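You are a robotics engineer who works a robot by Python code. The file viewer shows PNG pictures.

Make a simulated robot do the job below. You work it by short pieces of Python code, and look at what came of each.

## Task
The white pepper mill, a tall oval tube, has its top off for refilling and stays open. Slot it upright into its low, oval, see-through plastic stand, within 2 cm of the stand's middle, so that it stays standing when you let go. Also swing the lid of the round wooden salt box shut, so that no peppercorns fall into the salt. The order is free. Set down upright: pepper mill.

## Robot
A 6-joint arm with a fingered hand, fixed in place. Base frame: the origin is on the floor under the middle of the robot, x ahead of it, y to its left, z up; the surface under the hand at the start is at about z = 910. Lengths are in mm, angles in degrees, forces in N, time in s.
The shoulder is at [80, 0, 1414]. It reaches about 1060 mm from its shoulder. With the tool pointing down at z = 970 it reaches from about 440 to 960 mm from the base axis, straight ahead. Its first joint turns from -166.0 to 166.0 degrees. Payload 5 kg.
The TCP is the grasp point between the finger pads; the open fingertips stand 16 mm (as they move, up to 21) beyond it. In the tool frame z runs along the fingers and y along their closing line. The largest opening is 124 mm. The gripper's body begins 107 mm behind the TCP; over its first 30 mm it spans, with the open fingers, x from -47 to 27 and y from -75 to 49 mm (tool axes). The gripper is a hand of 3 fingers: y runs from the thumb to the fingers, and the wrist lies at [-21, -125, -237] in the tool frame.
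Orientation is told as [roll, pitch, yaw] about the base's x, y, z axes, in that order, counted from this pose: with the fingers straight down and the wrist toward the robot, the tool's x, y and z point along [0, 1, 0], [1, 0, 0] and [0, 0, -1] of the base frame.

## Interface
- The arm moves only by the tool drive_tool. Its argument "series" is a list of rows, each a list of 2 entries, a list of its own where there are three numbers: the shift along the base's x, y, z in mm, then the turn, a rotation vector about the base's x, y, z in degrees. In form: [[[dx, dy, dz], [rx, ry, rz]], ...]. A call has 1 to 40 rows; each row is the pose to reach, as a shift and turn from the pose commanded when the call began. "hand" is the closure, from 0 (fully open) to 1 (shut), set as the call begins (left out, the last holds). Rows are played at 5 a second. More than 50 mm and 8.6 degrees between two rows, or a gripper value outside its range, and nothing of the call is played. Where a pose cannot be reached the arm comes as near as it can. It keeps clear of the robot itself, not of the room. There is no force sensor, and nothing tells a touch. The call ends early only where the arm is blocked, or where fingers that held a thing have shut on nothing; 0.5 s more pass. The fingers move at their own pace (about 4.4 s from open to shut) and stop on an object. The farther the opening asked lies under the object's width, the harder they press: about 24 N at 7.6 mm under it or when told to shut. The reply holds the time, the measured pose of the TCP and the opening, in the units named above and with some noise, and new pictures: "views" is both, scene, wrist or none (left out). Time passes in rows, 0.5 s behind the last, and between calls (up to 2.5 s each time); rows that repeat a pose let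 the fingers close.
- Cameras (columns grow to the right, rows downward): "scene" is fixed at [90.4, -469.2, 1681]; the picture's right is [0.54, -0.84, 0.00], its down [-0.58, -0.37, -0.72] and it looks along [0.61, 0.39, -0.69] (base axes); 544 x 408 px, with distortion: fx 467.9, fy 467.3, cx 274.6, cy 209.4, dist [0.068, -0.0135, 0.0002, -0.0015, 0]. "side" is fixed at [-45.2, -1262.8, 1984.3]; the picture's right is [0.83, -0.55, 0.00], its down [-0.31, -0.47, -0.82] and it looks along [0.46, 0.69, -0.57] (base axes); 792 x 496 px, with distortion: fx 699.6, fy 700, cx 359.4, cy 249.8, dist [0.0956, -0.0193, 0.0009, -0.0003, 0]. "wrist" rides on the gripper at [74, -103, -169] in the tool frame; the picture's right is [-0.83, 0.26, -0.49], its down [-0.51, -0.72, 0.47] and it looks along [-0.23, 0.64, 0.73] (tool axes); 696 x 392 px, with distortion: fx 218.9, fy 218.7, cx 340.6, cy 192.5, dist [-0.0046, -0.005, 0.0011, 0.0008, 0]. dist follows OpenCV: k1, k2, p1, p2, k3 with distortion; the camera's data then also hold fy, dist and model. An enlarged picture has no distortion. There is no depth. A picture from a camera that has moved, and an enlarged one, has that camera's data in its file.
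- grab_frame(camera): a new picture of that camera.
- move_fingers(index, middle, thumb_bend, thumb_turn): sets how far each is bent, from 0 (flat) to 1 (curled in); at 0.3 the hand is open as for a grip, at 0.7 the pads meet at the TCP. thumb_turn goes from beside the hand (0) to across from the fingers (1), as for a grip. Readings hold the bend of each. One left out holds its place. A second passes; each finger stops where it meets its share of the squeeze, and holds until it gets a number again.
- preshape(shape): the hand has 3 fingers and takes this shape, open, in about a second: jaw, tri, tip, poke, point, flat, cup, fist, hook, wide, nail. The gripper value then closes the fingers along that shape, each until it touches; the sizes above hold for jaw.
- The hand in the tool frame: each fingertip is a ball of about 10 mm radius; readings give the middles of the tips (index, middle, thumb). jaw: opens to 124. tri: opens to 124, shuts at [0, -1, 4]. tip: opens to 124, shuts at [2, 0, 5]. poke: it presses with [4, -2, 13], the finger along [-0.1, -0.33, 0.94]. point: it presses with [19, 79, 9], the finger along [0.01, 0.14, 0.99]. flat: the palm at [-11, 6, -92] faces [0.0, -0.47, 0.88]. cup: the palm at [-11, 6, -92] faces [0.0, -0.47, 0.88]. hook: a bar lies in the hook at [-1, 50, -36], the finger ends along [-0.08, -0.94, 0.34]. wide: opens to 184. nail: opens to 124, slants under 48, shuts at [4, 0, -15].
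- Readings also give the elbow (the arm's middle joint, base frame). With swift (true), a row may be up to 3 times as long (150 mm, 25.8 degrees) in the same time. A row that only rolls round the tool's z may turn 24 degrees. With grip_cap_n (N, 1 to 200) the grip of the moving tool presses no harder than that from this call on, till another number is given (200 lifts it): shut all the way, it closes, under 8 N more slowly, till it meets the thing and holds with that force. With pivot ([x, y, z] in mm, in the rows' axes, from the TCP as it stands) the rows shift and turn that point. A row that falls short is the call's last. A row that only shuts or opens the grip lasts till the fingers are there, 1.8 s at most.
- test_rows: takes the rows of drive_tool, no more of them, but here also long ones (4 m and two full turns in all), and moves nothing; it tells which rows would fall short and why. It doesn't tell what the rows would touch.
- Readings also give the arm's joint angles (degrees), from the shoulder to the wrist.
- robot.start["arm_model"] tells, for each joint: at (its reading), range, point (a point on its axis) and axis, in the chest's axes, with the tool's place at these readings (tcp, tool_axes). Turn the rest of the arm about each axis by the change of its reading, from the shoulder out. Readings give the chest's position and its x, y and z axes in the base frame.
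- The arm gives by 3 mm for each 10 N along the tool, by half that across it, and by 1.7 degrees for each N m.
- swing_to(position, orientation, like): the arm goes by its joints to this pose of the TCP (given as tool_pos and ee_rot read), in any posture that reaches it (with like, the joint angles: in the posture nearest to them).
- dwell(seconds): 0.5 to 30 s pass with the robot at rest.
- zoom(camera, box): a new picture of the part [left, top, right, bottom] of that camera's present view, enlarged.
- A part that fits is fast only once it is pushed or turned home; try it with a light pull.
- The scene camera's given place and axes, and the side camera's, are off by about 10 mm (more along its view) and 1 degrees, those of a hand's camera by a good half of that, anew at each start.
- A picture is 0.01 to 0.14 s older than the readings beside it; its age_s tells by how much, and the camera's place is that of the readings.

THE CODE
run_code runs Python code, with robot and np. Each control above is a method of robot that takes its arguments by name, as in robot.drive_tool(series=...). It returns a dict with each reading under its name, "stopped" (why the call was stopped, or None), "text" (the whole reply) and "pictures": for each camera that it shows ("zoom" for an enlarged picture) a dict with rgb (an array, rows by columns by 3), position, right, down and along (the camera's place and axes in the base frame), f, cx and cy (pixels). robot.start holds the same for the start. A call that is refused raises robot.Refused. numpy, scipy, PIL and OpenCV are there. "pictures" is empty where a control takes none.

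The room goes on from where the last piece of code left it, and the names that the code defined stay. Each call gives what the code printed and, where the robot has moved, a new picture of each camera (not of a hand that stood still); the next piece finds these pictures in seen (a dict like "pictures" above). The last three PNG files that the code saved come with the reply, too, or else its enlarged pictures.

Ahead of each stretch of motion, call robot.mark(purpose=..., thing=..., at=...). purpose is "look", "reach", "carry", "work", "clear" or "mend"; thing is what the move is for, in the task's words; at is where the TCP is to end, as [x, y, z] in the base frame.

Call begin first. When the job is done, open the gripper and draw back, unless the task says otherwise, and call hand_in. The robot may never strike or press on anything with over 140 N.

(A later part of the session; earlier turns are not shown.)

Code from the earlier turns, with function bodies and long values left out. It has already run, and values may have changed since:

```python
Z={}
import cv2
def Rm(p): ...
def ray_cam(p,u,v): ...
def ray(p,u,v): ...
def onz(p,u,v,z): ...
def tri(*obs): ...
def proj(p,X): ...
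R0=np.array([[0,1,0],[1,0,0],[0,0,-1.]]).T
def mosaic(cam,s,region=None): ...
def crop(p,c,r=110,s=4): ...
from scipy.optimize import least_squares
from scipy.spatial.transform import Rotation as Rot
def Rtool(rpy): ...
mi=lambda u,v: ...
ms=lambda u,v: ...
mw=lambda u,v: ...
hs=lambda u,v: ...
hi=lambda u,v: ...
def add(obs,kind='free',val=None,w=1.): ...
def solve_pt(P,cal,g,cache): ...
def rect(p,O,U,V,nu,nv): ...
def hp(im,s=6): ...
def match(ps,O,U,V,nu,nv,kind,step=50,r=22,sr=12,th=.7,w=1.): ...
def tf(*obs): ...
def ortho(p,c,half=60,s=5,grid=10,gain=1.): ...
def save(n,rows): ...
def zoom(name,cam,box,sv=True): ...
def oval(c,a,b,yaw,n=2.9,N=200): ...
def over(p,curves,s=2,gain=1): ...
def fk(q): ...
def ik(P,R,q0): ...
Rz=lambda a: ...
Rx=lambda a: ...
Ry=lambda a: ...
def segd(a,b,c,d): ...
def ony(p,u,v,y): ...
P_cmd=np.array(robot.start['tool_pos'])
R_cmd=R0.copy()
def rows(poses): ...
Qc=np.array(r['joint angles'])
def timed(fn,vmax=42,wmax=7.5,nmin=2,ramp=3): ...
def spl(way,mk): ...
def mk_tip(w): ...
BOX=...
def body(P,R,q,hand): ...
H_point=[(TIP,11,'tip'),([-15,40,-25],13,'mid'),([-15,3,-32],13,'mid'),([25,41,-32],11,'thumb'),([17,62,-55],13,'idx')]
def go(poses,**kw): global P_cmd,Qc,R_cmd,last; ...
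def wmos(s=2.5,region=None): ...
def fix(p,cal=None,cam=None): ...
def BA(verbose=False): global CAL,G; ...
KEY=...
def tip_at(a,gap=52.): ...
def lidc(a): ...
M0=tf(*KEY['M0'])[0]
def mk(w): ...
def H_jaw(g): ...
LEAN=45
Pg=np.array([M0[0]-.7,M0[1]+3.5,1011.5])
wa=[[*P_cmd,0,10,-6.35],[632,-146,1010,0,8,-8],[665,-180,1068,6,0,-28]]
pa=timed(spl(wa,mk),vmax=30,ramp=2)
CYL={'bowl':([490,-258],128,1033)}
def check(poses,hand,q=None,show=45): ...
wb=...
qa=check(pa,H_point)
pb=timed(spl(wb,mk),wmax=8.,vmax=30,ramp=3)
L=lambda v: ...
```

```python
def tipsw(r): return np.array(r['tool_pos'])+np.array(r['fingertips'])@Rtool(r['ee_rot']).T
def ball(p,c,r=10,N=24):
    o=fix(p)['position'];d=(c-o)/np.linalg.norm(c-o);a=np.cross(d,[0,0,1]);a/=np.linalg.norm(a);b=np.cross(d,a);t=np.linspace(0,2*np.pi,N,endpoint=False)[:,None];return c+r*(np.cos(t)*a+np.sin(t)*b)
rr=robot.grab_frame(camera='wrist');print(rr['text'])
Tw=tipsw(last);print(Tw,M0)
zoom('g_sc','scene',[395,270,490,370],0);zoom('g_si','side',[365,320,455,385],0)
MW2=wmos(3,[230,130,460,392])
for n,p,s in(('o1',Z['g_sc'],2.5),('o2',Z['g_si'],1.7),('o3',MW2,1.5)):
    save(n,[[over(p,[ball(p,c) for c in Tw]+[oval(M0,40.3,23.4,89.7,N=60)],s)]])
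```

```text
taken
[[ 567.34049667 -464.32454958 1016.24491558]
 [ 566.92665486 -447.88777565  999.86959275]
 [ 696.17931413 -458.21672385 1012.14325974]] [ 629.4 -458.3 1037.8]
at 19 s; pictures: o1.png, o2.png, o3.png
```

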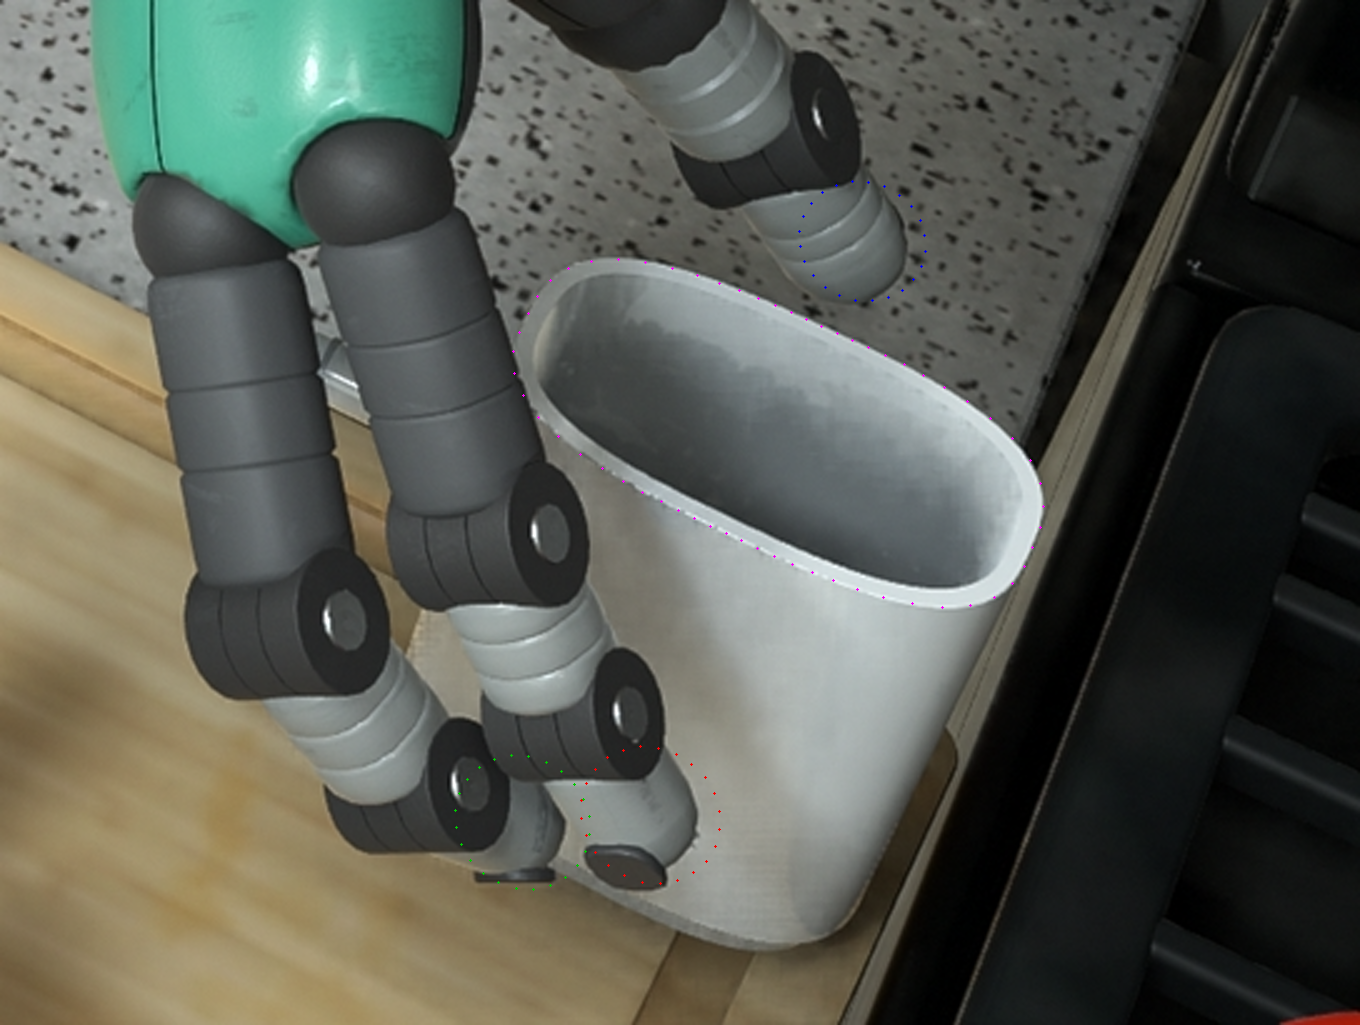

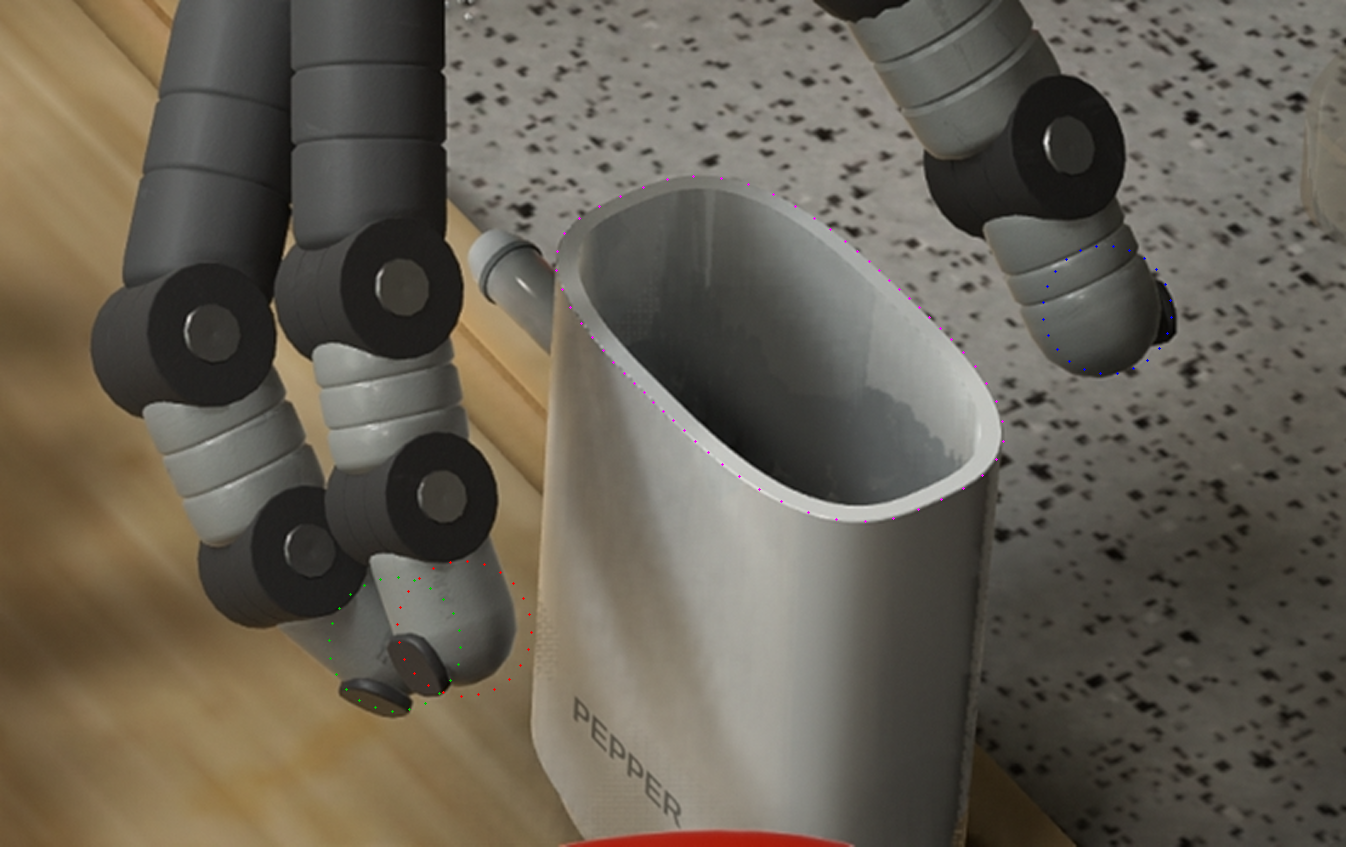

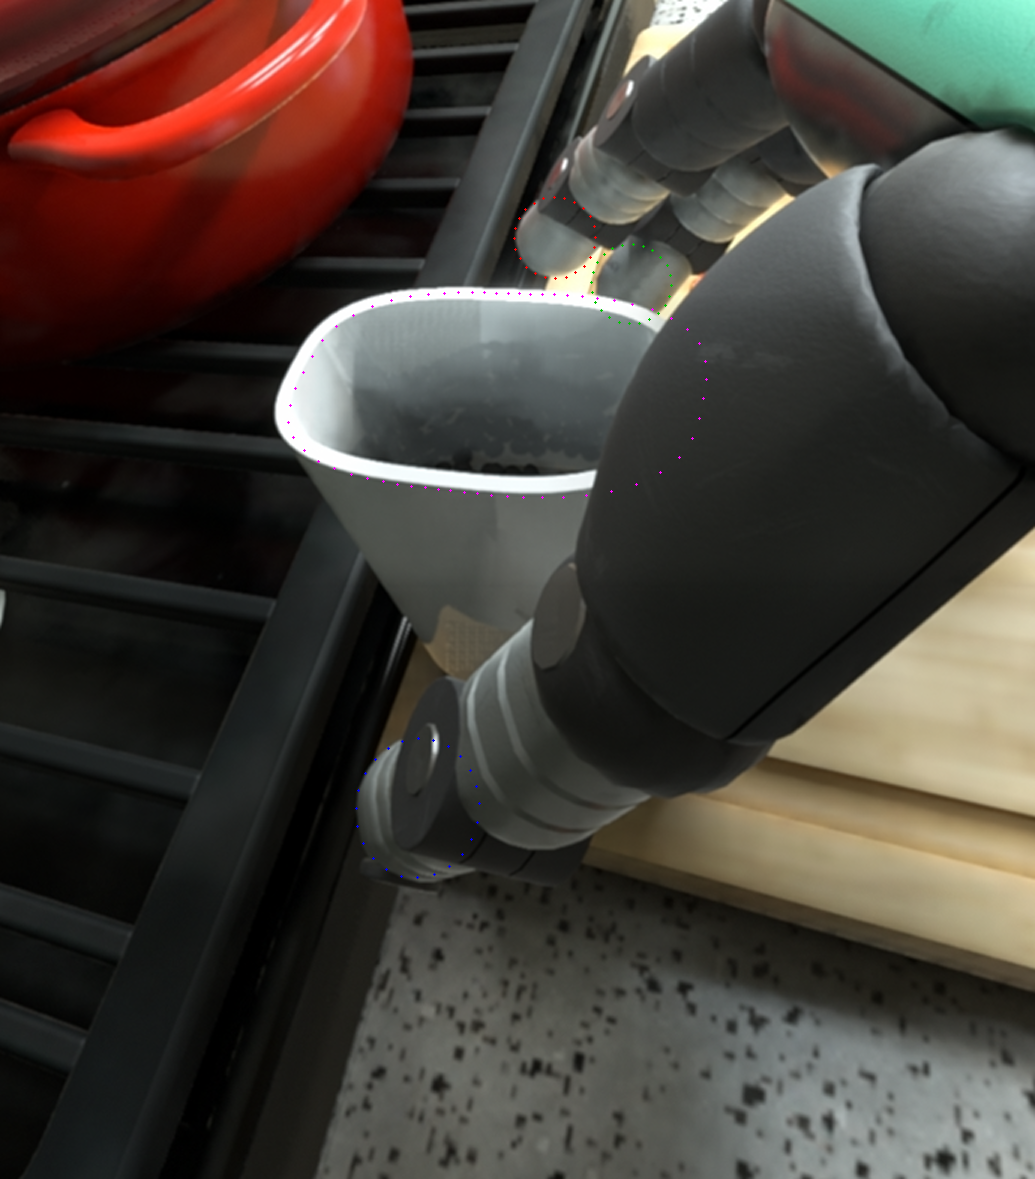

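```python
Pn=P_cmd+[-1.3,-2.5,-2.]
robot.mark(purpose='reach',thing='pepper mill',at=L(Pn))
go([(P_cmd+(Pn-P_cmd)*min(1,(i+1)/4),R_cmd) for i in range(12)],hand=1.0,grip_cap_n=16)
Tw=tipsw(last);print(Tw)
zoom('g_sc','scene',[395,280,490,370],0);zoom('g_si','side',[375,325,455,402],0)
MW3=wmos(3,[230,130,460,392])
for n,p,s in(('o1',Z['g_sc'],2.5),('o2',Z['g_si'],1.7),('o3',MW3,1.5)):
    save(n,[[over(p,[oval(M0,40.3,23.4,89.7,N=60),oval(M0-[0,0,99.5],40.3,23.4,89.7,N=60)],s)]])
```

```text
clock: 23.7
tool_pos: [629.3, -457.6, 1011.5]
ee_rot: [44.9, 0.0, 179.7]
finger_gap: 41.4
shape: jaw
bend: [0.58, 0.58, 0.56, 1.0]
fingertips: [[8.5, 29.6, 4.9], [-16.2, 28.2, 4.4], [0.2, -34.0, 2.8]]
joint angles: [22.2, 54.5, 0.0, 35.5, -52.9, -110.3, 163.7]
elbow: [415.2, -134.1, 1207.7]
joints allow a turn about the tool's z of: [10.0, -330.0]
chest position: [0.9, -0.6, 1413.5]
chest axes: [[1.0, 0.0, 0.0], [0.0, 1.0, 0.0], [0.0, 0.0, 1.0]]
stopped None err [ 1.9 -0.3  2. ] [ 0.1 -0.  -0. ]
[[ 599.6507706  -466.92454484 1014.02904315]
 [ 601.14420776 -449.08319008  996.94818527]
 [ 663.2884436  -459.8961021  1009.65782277]]
at 24 s; pictures: scene, wrist, side, o1.png, o2.png, o3.png
```

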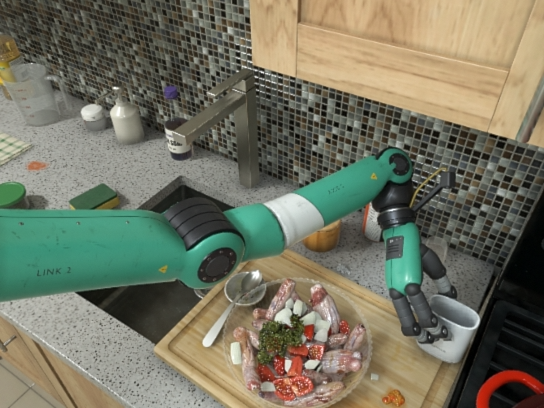

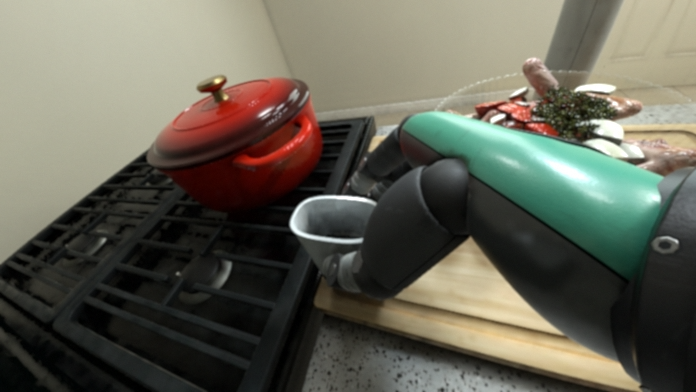

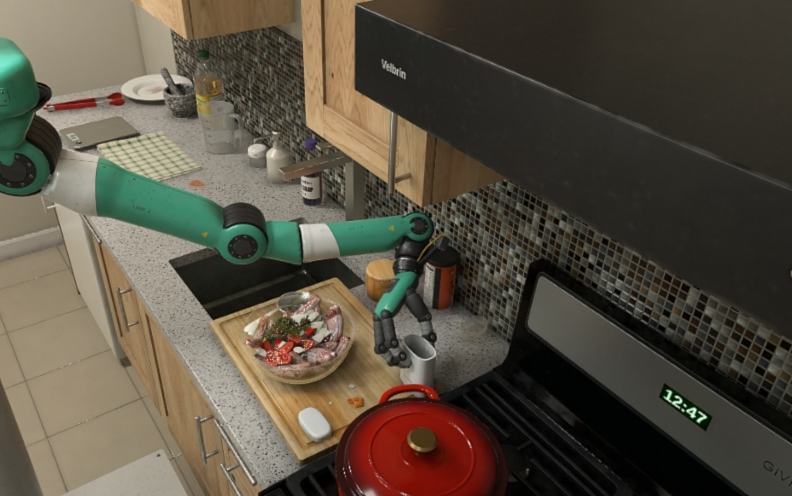

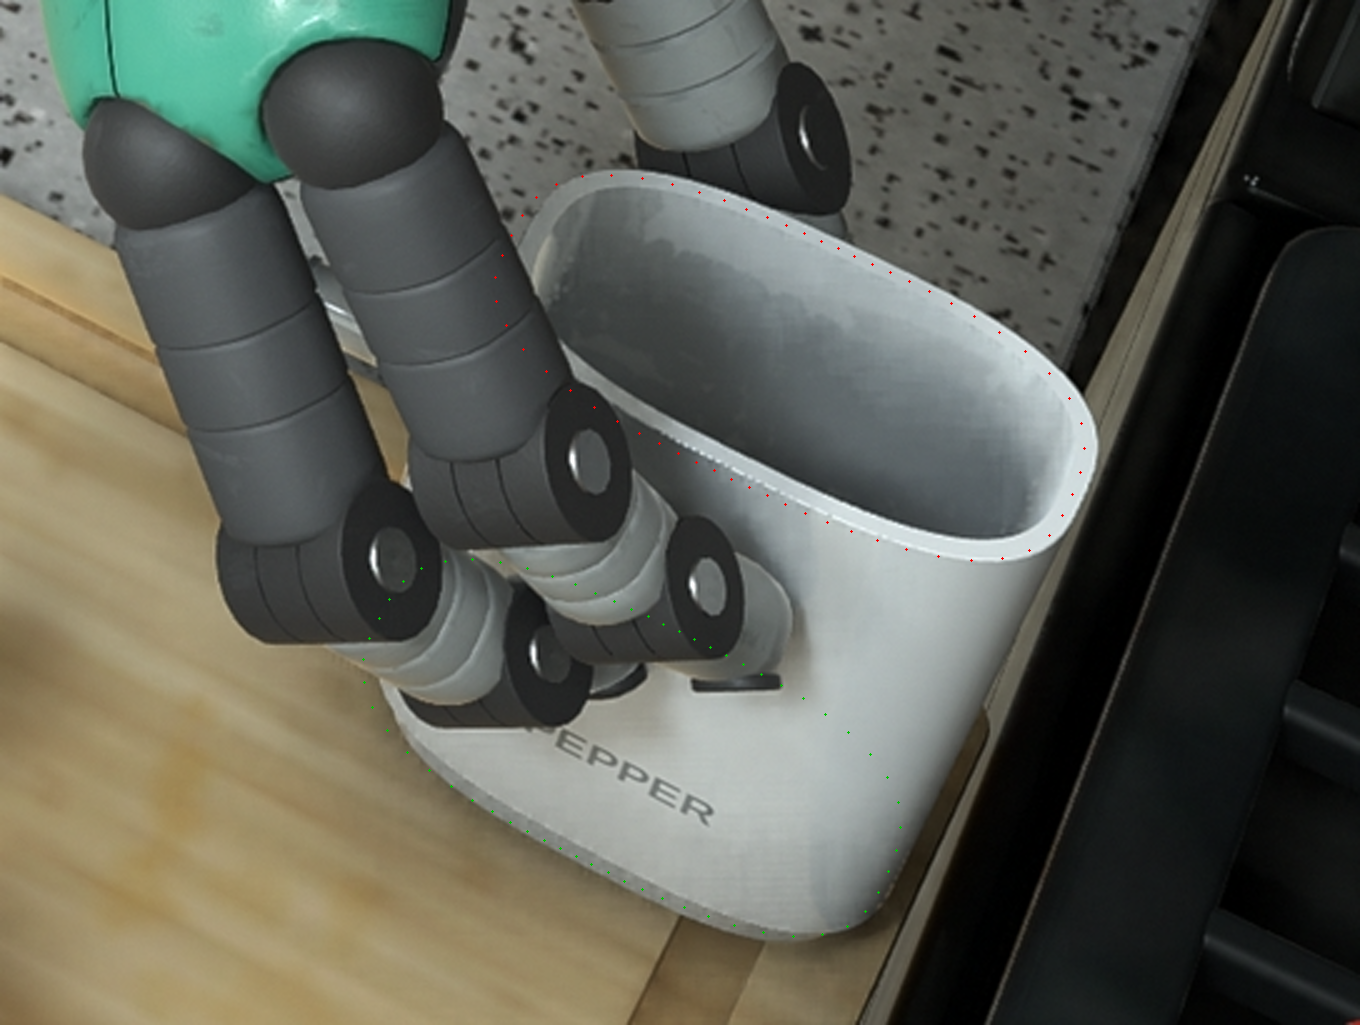

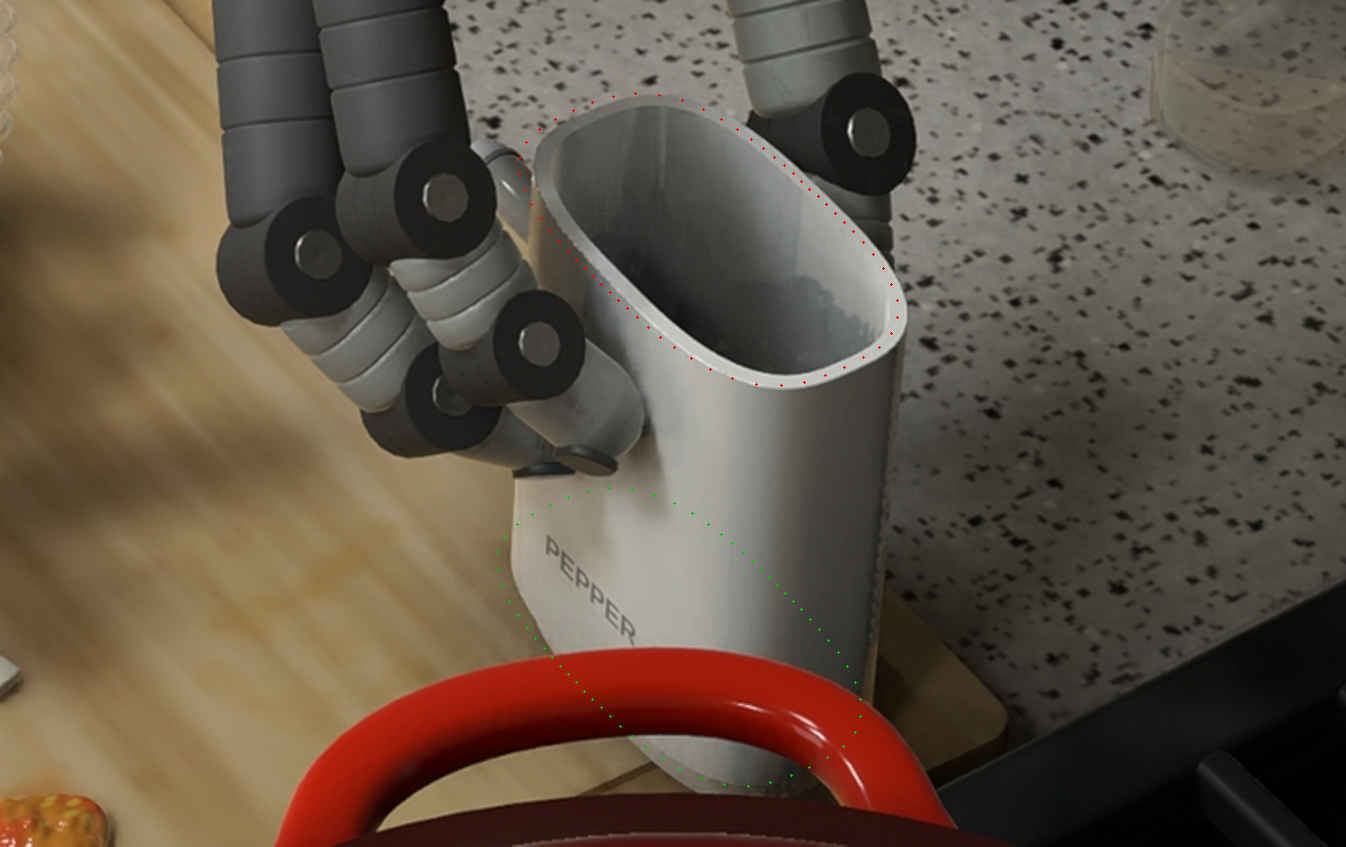

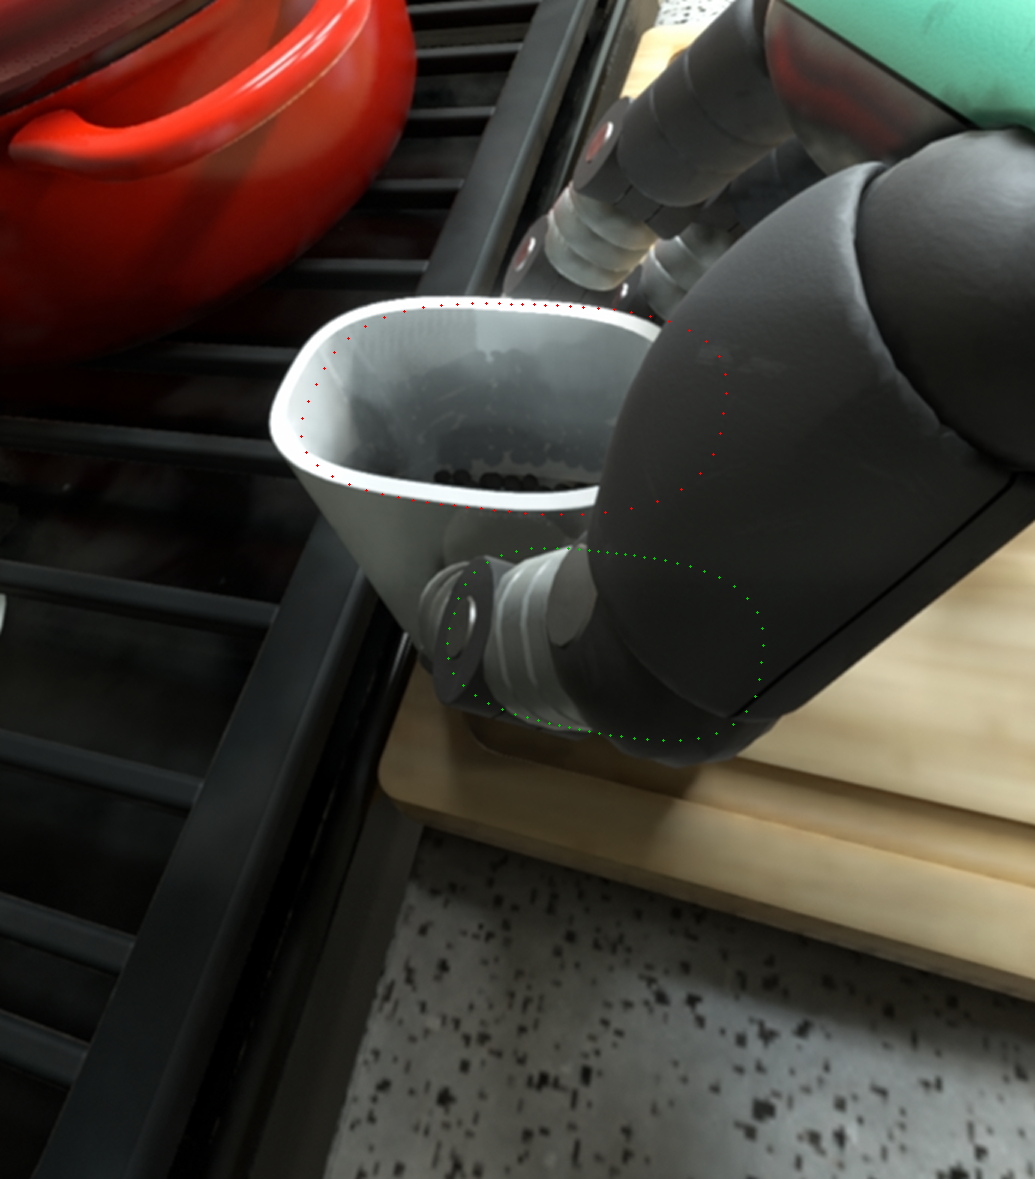

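```python
from scipy.ndimage import map_coordinates
def sup(a,b,n,z,N=120): return oval([0,0,z],a,b,0,n,N)
def tang(C): t=np.roll(C,-1,0)-np.roll(C,1,0);return t/np.linalg.norm(t,axis=1)[:,None]
def pose_R(x): return Rot.from_rotvec(np.radians([x[3],x[4],0])).as_matrix()@Rz(x[5])
# mill frame: origin = rim centre, +x toward crank. x = pos3, tilt2, yaw, a,b,n,wall,h,inset,foot
def mill_pts(x,o,sel=None):
    a,b,n,w,h,ins,ft=x[6:13];R=pose_R(x);oc=R.T@(o-x[:3])
    C=[sup(a,b,n,0),sup(a-w,b-w,n,0),sup(a,b,n,-h),sup(a-ins,b-ins,n,-h-ft)];Tn=[tang(c) for c in C]
    Cf=sup(a,b,n,0,2000);tf_=tang(Cf);fr=((oc-Cf)[:,:2]*np.c_[tf_[:,1],-tf_[:,0]]).sum(1)
    ii=np.r_[np.where((fr>0)&(np.roll(fr,-1)<=0))[0][:1],np.where((fr<=0)&(np.roll(fr,-1)>0))[0][:1]]
    vis=[np.ones(120,bool),np.ones(120,bool)]
    for c,t in zip(C[2:],Tn[2:]):
        v=(oc-c);nn=np.c_[t[:,1],-t[:,0]];vis.append((v[:,:2]*nn).sum(1)/np.linalg.norm(v[:,:2],axis=1)>.1)
    v=oc-C[3];s=C[3]+v*(ft/v[:,2])[:,None];vis[3]&=(np.abs(s[:,0]/(a+1))**n+np.abs(s[:,1]/(b+1))**n)>1
    for i in ii:
        f=fr[i]/(fr[i]-fr[(i+1)%2000]);c=Cf[i]*(1-f)+Cf[(i+1)%2000]*f
        C.append(c+np.linspace(-4,-h+4,40)[:,None]*[0,0,1]);Tn.append(np.tile([0,0,1.],(40,1)));vis.append(np.ones(40,bool))
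    return np.vstack(C)@R.T+x[:3],np.vstack(Tn)@R.T,np.concatenate(vis)
def efit(ps,fn,x0,free,rng=(2.,1.2,.7,.5),th=2.,mask=None,prior=None,blur=.9):
    x=np.array(x0,float);qs=[fix(p) for p in ps];gs=[cv2.GaussianBlur(p['rgb'].astype(np.float32),(0,0),blur) for p in ps]
    for rg in rng:
        data=[]
        for k_,(q,g) in enumerate(zip(qs,gs)):
            X,Tn,vis=fn(x,q['position']);uv=proj(q,X);t=proj(q,X+.1*Tn)-uv;t/=np.linalg.norm(t,axis=1)[:,None];nn=np.c_[t[:,1],-t[:,0]]
            sc=q['f']/np.median((X-q['position'])@q['along']);ss=np.arange(-rg*sc-.5,rg*sc+.51,.25)
            P_=uv[:,None]+nn[:,None]*ss[None,:,None];H,W=g.shape[:2]
            I=np.stack([map_coordinates(g[...,c],[P_[...,1],P_[...,0]],order=3,mode='nearest') for c in range(3)],-1)
            D=np.linalg.norm(np.gradient(I,.25,axis=1),axis=2)/1.73;j=D.argmax(1)
            ok=vis&(j>0)&(j<len(ss)-1)&(D.max(1)>th)&(uv[:,0]>8)&(uv[:,0]<W-8)&(uv[:,1]>8)&(uv[:,1]<H-8)
            if mask and mask[k_] is not None: ok&=~mask[k_][uv[:,1].clip(0,H-1).astype(int),uv[:,0].clip(0,W-1).astype(int)]
            data.append((ok,nn[ok],(uv+nn*ss[j][:,None])[ok],sc))
        def res(y):
            xx=x.copy();xx[free]=y
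            r=[((proj(q,fn(xx,q['position'])[0][ok])-m)*nn).sum(1)/sc for q,(ok,nn,m,sc) in zip(qs,data)]
            return np.concatenate(r)
        s=least_squares(res,x[free],loss='cauchy',f_scale=rg/5);x[free]=s.x
    print(x.round(2),'n',[int(d[0].sum()) for d in data],'med',np.median(np.abs(s.fun)).round(3));return x
def showfit(p,fn,x,s=2,gain=1,extra=[],st=2):
    X,_,v=fn(x,fix(p)['position']);return over(p,[X[v][::st]]+extra,s,gain)
xm0=efit([Z[n] for n in('mill_sc','mill_si','f_sc','f_si')],mill_pts,[*M0,0,0,89.7,40.3,23.4,2.9,2.8,99.5,3.5,10.3],[0,1,2,3,4,5,6,7,8,9,10,11,12],rng=(1.,.8,.6,.5),th=1.)
save('o1',[[showfit(Z['f_sc'],mill_pts,xm0)]])
# stand: origin = rim centre. x = pos3, tilt2, yaw, a,b,n,wall,h,bottom inset
def stand_pts(x,o):
    a,b,n,w,h,ins=x[6:12];R=pose_R(x);oc=R.T@(o-x[:3])
    C=[sup(a,b,n,0),sup(a-w,b-w,n,0),sup(a-ins,b-ins,n,-h)];Tn=[tang(c) for c in C]
    v=oc-C[2];t=Tn[2];vis=[np.ones(120,bool)]*2+[(v[:,0]*t[:,1]-v[:,1]*t[:,0])>0]
    return np.vstack(C)@R.T+x[:3],np.vstack(Tn)@R.T,np.concatenate(vis)
STc=tf(*KEY['ST'])[0]
xs=efit([Z['stand_sc'],Z['stand_si']],stand_pts,[*STc,0,0,9,39.8,23.2,2.9,1.8,23.5,.5],[0,1,2,5,6,7,8,9,10,11],rng=(1.2,.9,.7,.5,.5),th=.6)
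save('o2',[[showfit(Z['stand_sc'],stand_pts,xs,2.5,2)]]);save('o3',[[showfit(Z['stand_si'],stand_pts,xs,2,2)]])
```

```text
[ 629.26 -458.19 1038.03   -0.04   -0.01   88.94   40.38   23.42    2.91    3.12   98.73    4.13   10.2 ] n [408, 365, 158, 98] med 0.062
[ 854.18 -379.52  933.43    0.      0.      9.17   39.68   23.02    3.31    1.93   21.77    0.87] n [220, 211] med 0.195
at 24 s; pictures: o1.png, o2.png, o3.png
```

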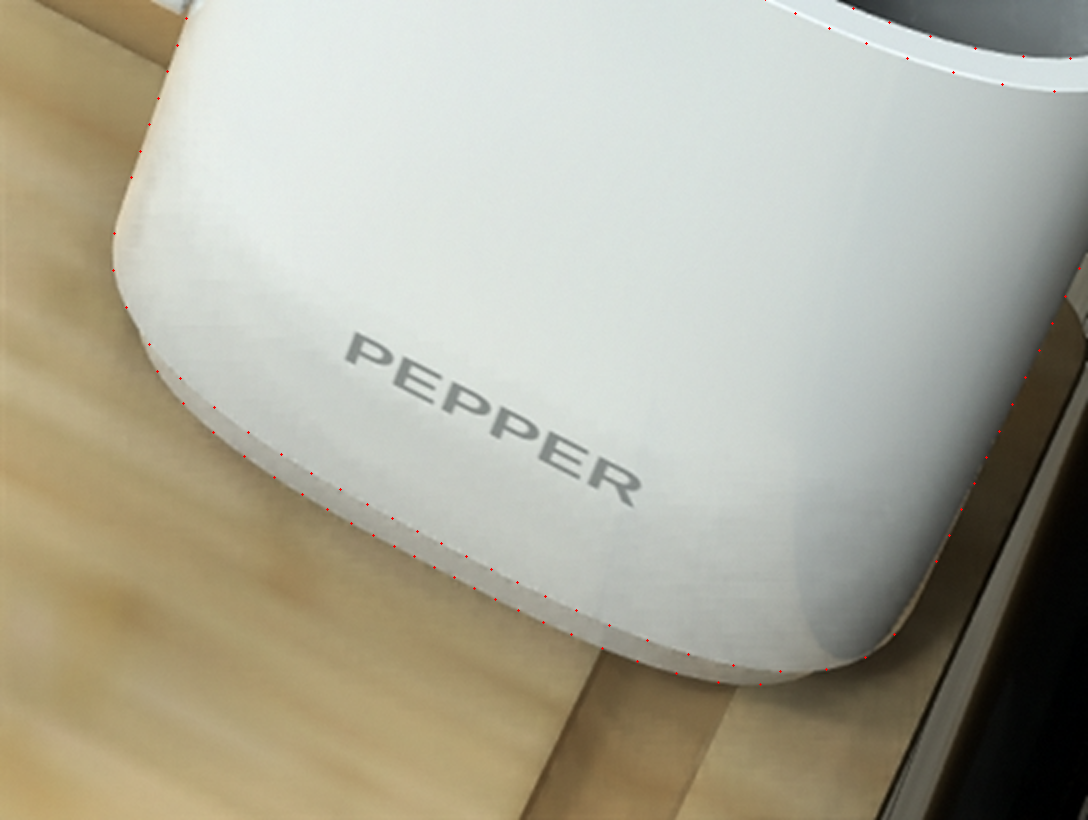

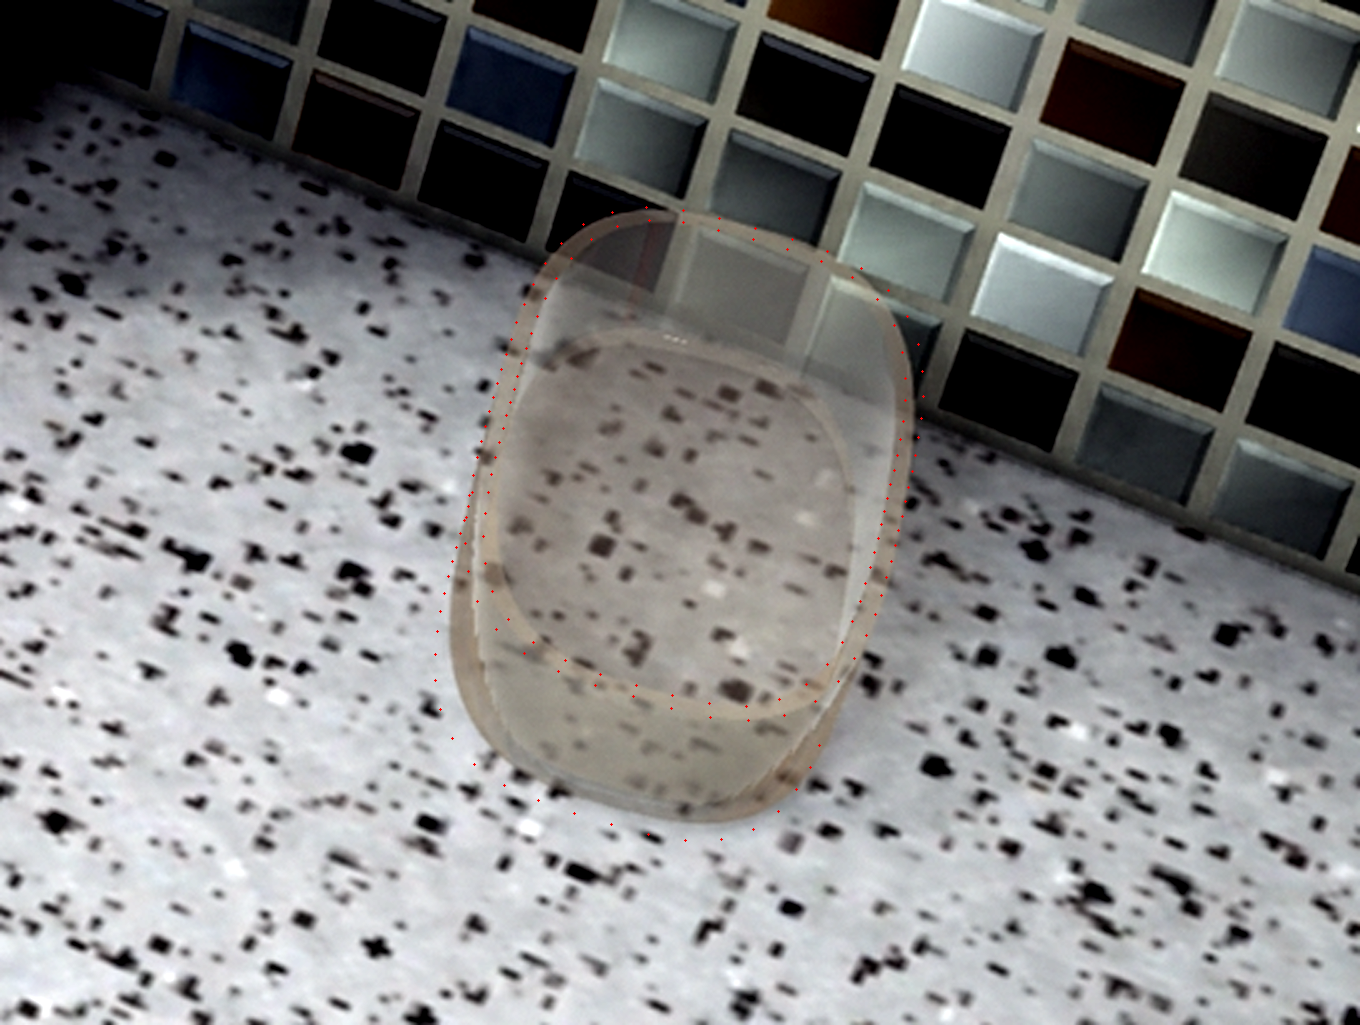

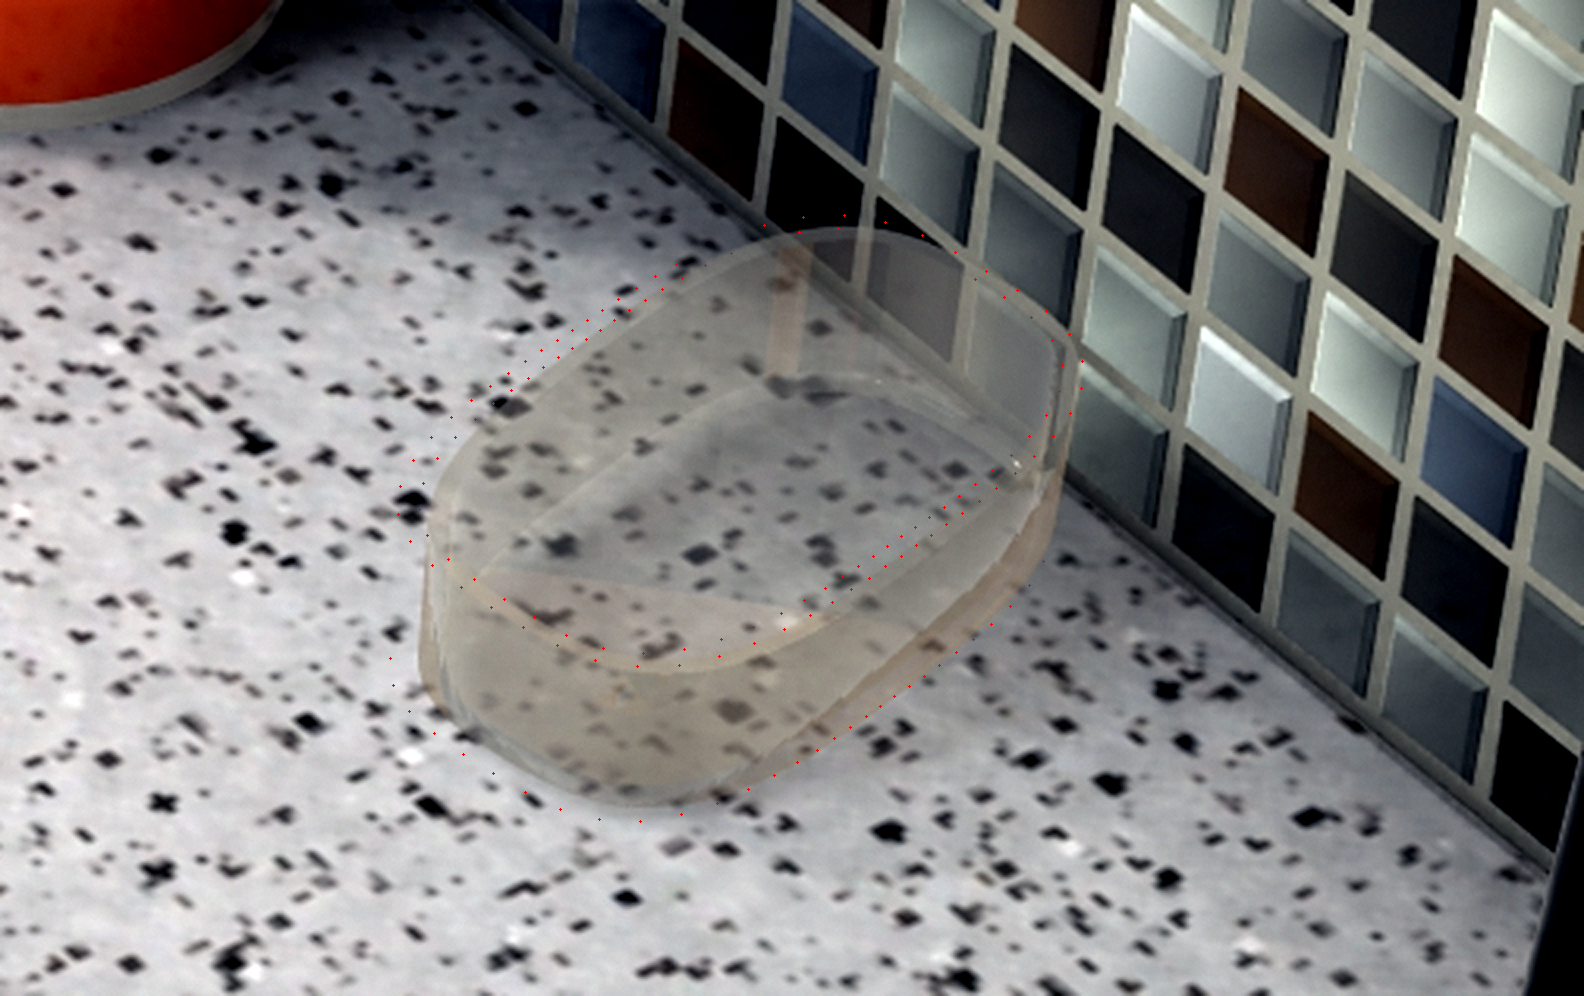

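```python
sc_pts=(np.array([(655,209),(600,220),(560,246),(530,290),(720,217),(790,240),(850,268),(890,312),(912,380),(912,460),(900,540),(880,605),(850,670),(800,712),(745,720),(680,712),(600,688),(545,660),(500,615),(481,560),(497,400)])+.5)/2.5-.5
si_pts=(np.array([(850,227),(790,234),(720,260),(640,307),(560,364),(480,428),(440,478),(428,520),(920,238),(1000,279),(1055,320),(1079,365),(660,676),(720,670),(800,640),(900,578),(1000,500),(580,655),(500,607)])+.5)/2-.5
def rs(y):
    out=[]
    for p,pts in((Z['stand_sc'],sc_pts),(Z['stand_si'],si_pts)):
        q=fix(p);X=(np.array([onz(q,u,v,y[2]) for u,v in pts])-y[:3])@Rz(y[3])
        k_=(np.abs(X[:,0]/y[4])**y[6]+np.abs(X[:,1]/y[5])**y[6])**(1/y[6]);out.append(np.linalg.norm(X[:,:2],axis=1)*(1-1/k_))
    return np.concatenate(out)
s=least_squares(rs,[*STc,9,39.8,23,2.9],loss='soft_l1',f_scale=.2);print(s.x.round(2),s.fun.round(1))
y=s.x;xs=np.array([*y[:3],0,0,y[3],y[4],y[5],y[6],1.6,y[2]-911,1.])
save('o2',[[showfit(Z['stand_sc'],stand_pts,xs,2.5,2)]]);save('o3',[[showfit(Z['stand_si'],stand_pts,xs,2,2)]])
x0=xm0.copy();x0[:2]+=[1.2,-1.2]
xm1=efit([Z['g_sc'],Z['g_si']],mill_pts,x0,list(range(6)))
save('o1',[[showfit(Z['g_si'],mill_pts,xm1,1.5)]])
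```

```text
[ 856.77 -379.41  930.73   11.51   39.84   22.83    2.98] [ 0.3  0.   0.2  0.1  0.6 -0.2 -0.1 -0.2 -0.   0.3  0.4 -0.1  0.1  0.4  0.1  0.2  0.  -0.2  0.1  0.  -0.  -0.  -0.1 -0.3 -0.2 -0.2  0.1  0.2  0.   0.3  0.1
 -0.2 -0.4  0.   0.  -0.1  0.   0.  -0.4 -0.8]
[ 630.9  -459.78 1037.91    0.02    0.     88.21   40.38   23.42    2.91    3.12   98.73    4.13   10.2 ] n [365, 319] med 0.054
at 24 s; pictures: o2.png, o3.png, o1.png
```

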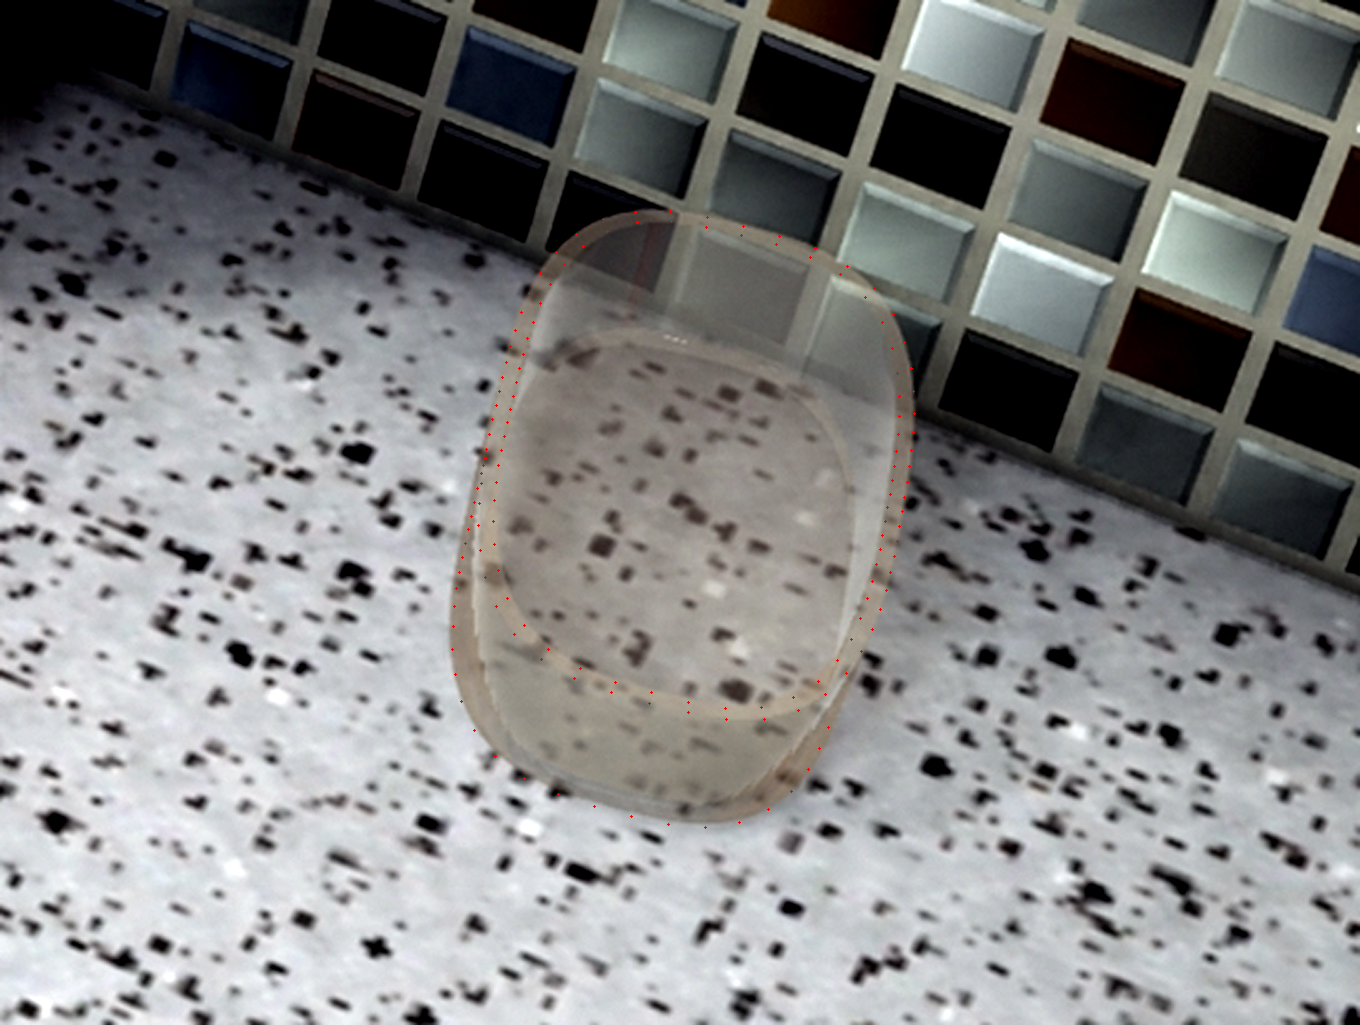

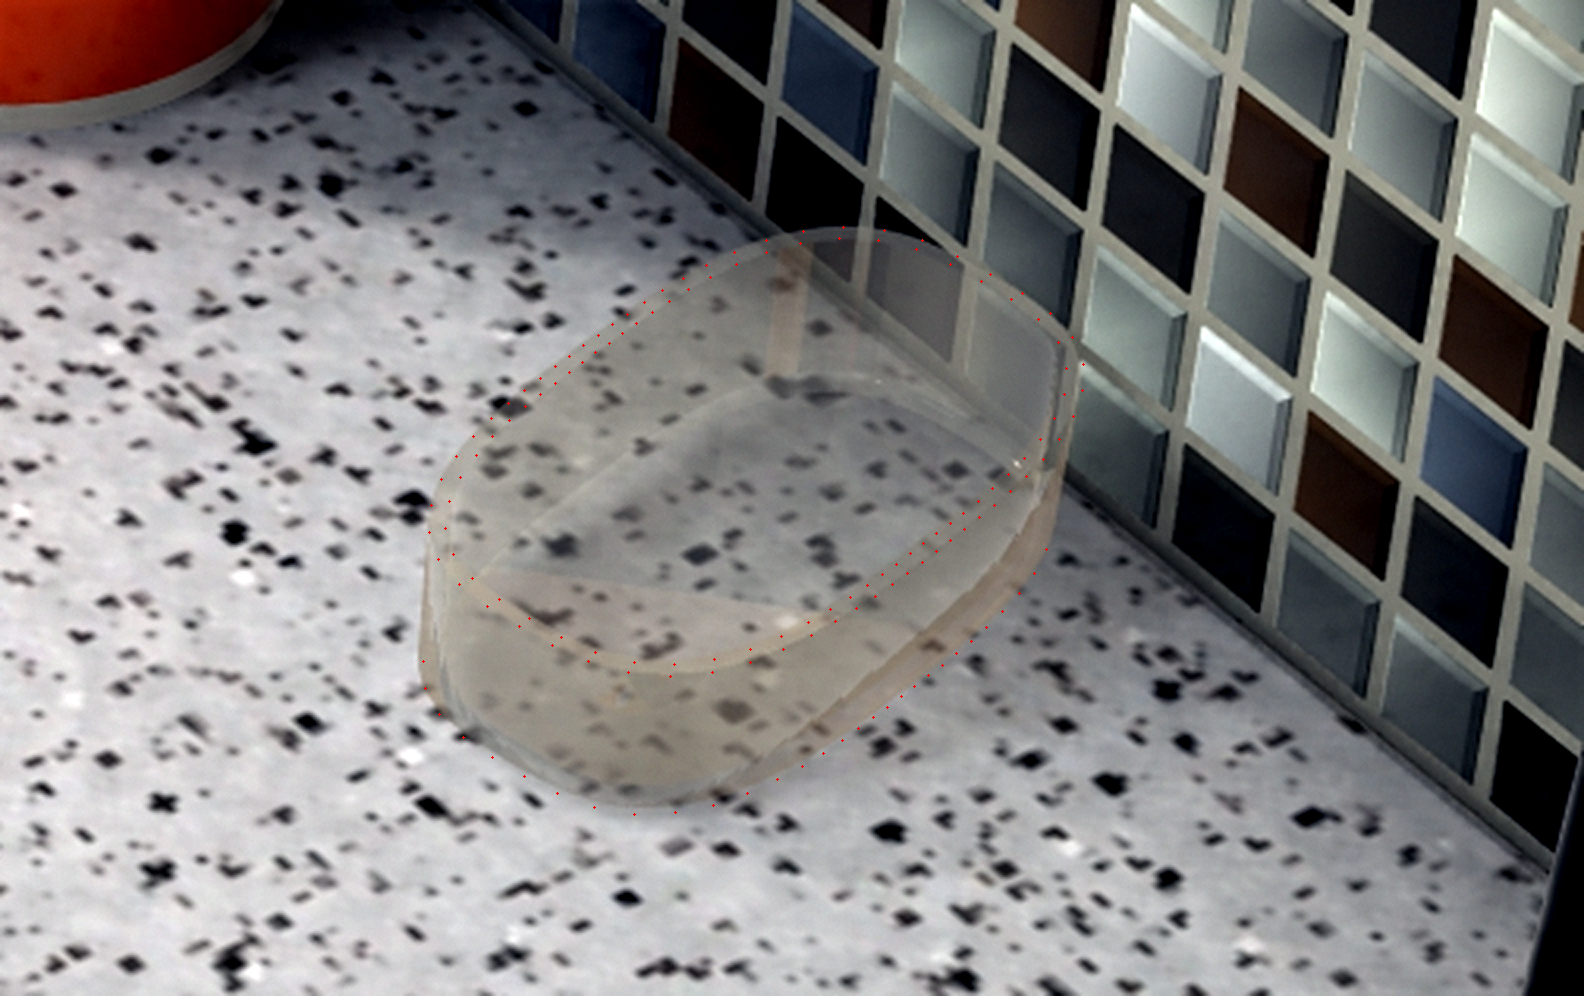

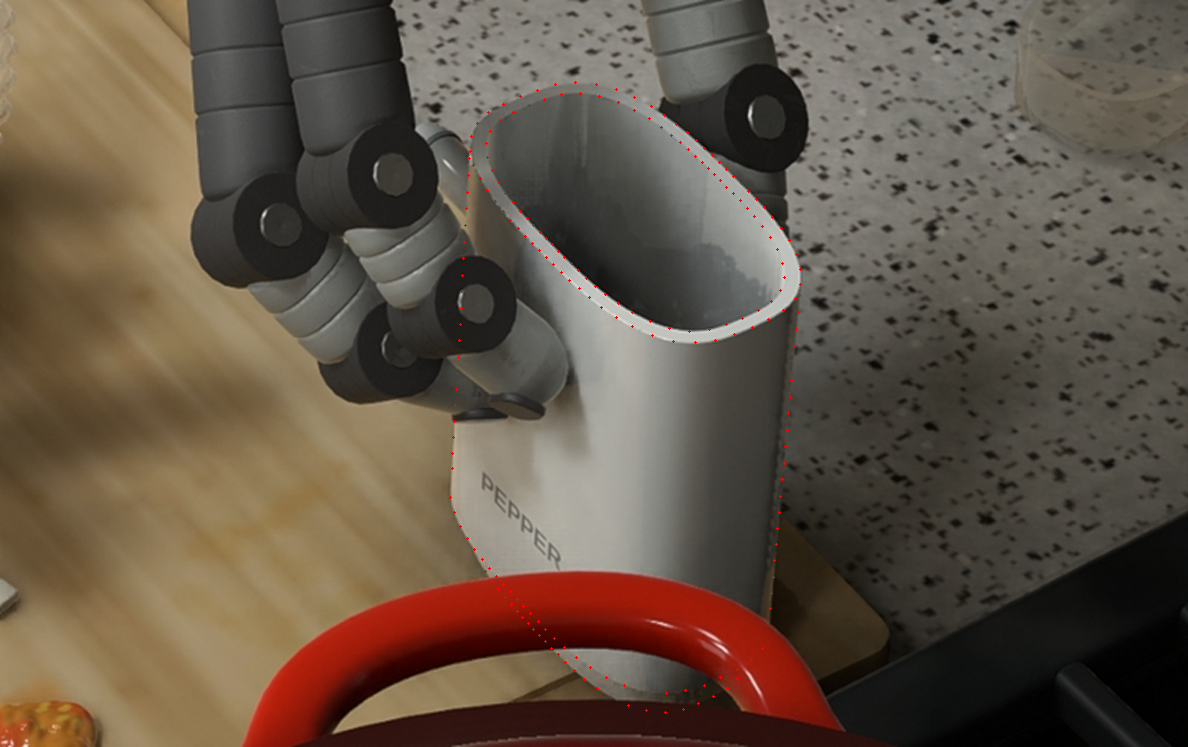

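```python
def set_grip(x):
    global gP,gR
    Rm_=pose_R(x);gP=Rm_.T@(P_cmd-x[:3]);gR=Rm_.T@R_cmd
def mkm(w): R=pose_R(w);return np.array(w[:3])+R@gP,R@gR
set_grip(xm1)
for b in('mill','crank'):BOX.pop(b,None)
YS=xs[5]+180
wc=[list(xm1[:6]),[635,-457,1056,0,0,91],[700,-434,1067,0,0,130],[780,-402,1064,0,0,172],[xs[0]-10,xs[1]-.5,1052,0,0,YS]]
pc=timed(spl(wc,mkm),vmax=20,wmax=7.5,ramp=4);qc=check(pc,H_jaw(45),show=60)
print(robot.test_rows(series=rows(pc))['text'])
for P,R in pc:print(P.round(1),end=' ')
```

```text
19 rows; qmin [  19.7   29.     0.    37.9  -57.6 -111.5   65.3] qmax [ 28.5  53.4   0.   85.9  -5.5 -52.7 162.3] maxstep [1.3 3.8 0.  7.8 6.4 4.7 7.2]
{('bowl', 'upper'): (45, 18), ('dish', 'elbow'): (52, 12), ('bowl', 'elbow'): (-7, 12), ('bowl', 'fore'): (1, 12), ('panel', 'palm'): (58, 18), ('bowl', 'palm'): (32, 0), ('wall', 'idx'): (22, 18), ('panel', 'idx'): (56, 15), ('stove', 'idx'): (52, 0), ('wall', 'mid'): (40, 18), ('board', 'mid'): (57, 0), ('panel', 'mid'): (35, 18), ('stove', 'mid'): (50, 0), ('bowl', 'mid'): (29, 0), ('wall', 'thumb'): (45, 18), ('can', 'thumb'): (47, 18), ('stove', 'thumb'): (52, 0)}
every row is in reach
fingertips at the last pose, as now bent (base frame): [[862.0, -410.0, 1027.0], [844.0, -413.0, 1011.0], [841.0, -352.0, 1023.0]]
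[ 628.2 -456.7 1014.2] [ 629.8 -455.6 1023.6] [ 637.  -452.1 1030.6] [ 648.3 -448.2 1034.2] [ 660.  -444.8 1036.4] [ 672.  -441.5 1037.7] [ 684.4 -438.  1038.4] [ 697.  -434.1 1038.6] [ 709.6 -429.7 1038.5] [ 722.  -425.2 1038.2] [ 734.8 -420.4 1037.7] [ 748.7 -415.3 1037.1] [ 764.2 -409.7 1036.3] [ 782.  -403.6 1035.2] [ 800.1 -397.7 1032.7] [ 818.1 -392.1 1029.3] [ 831.7 -388.  1026.4] [ 840.7 -385.3 1024.5] [ 845.2 -383.9 1023.6]
at 24 s; pictures: scene, wrist, side
```

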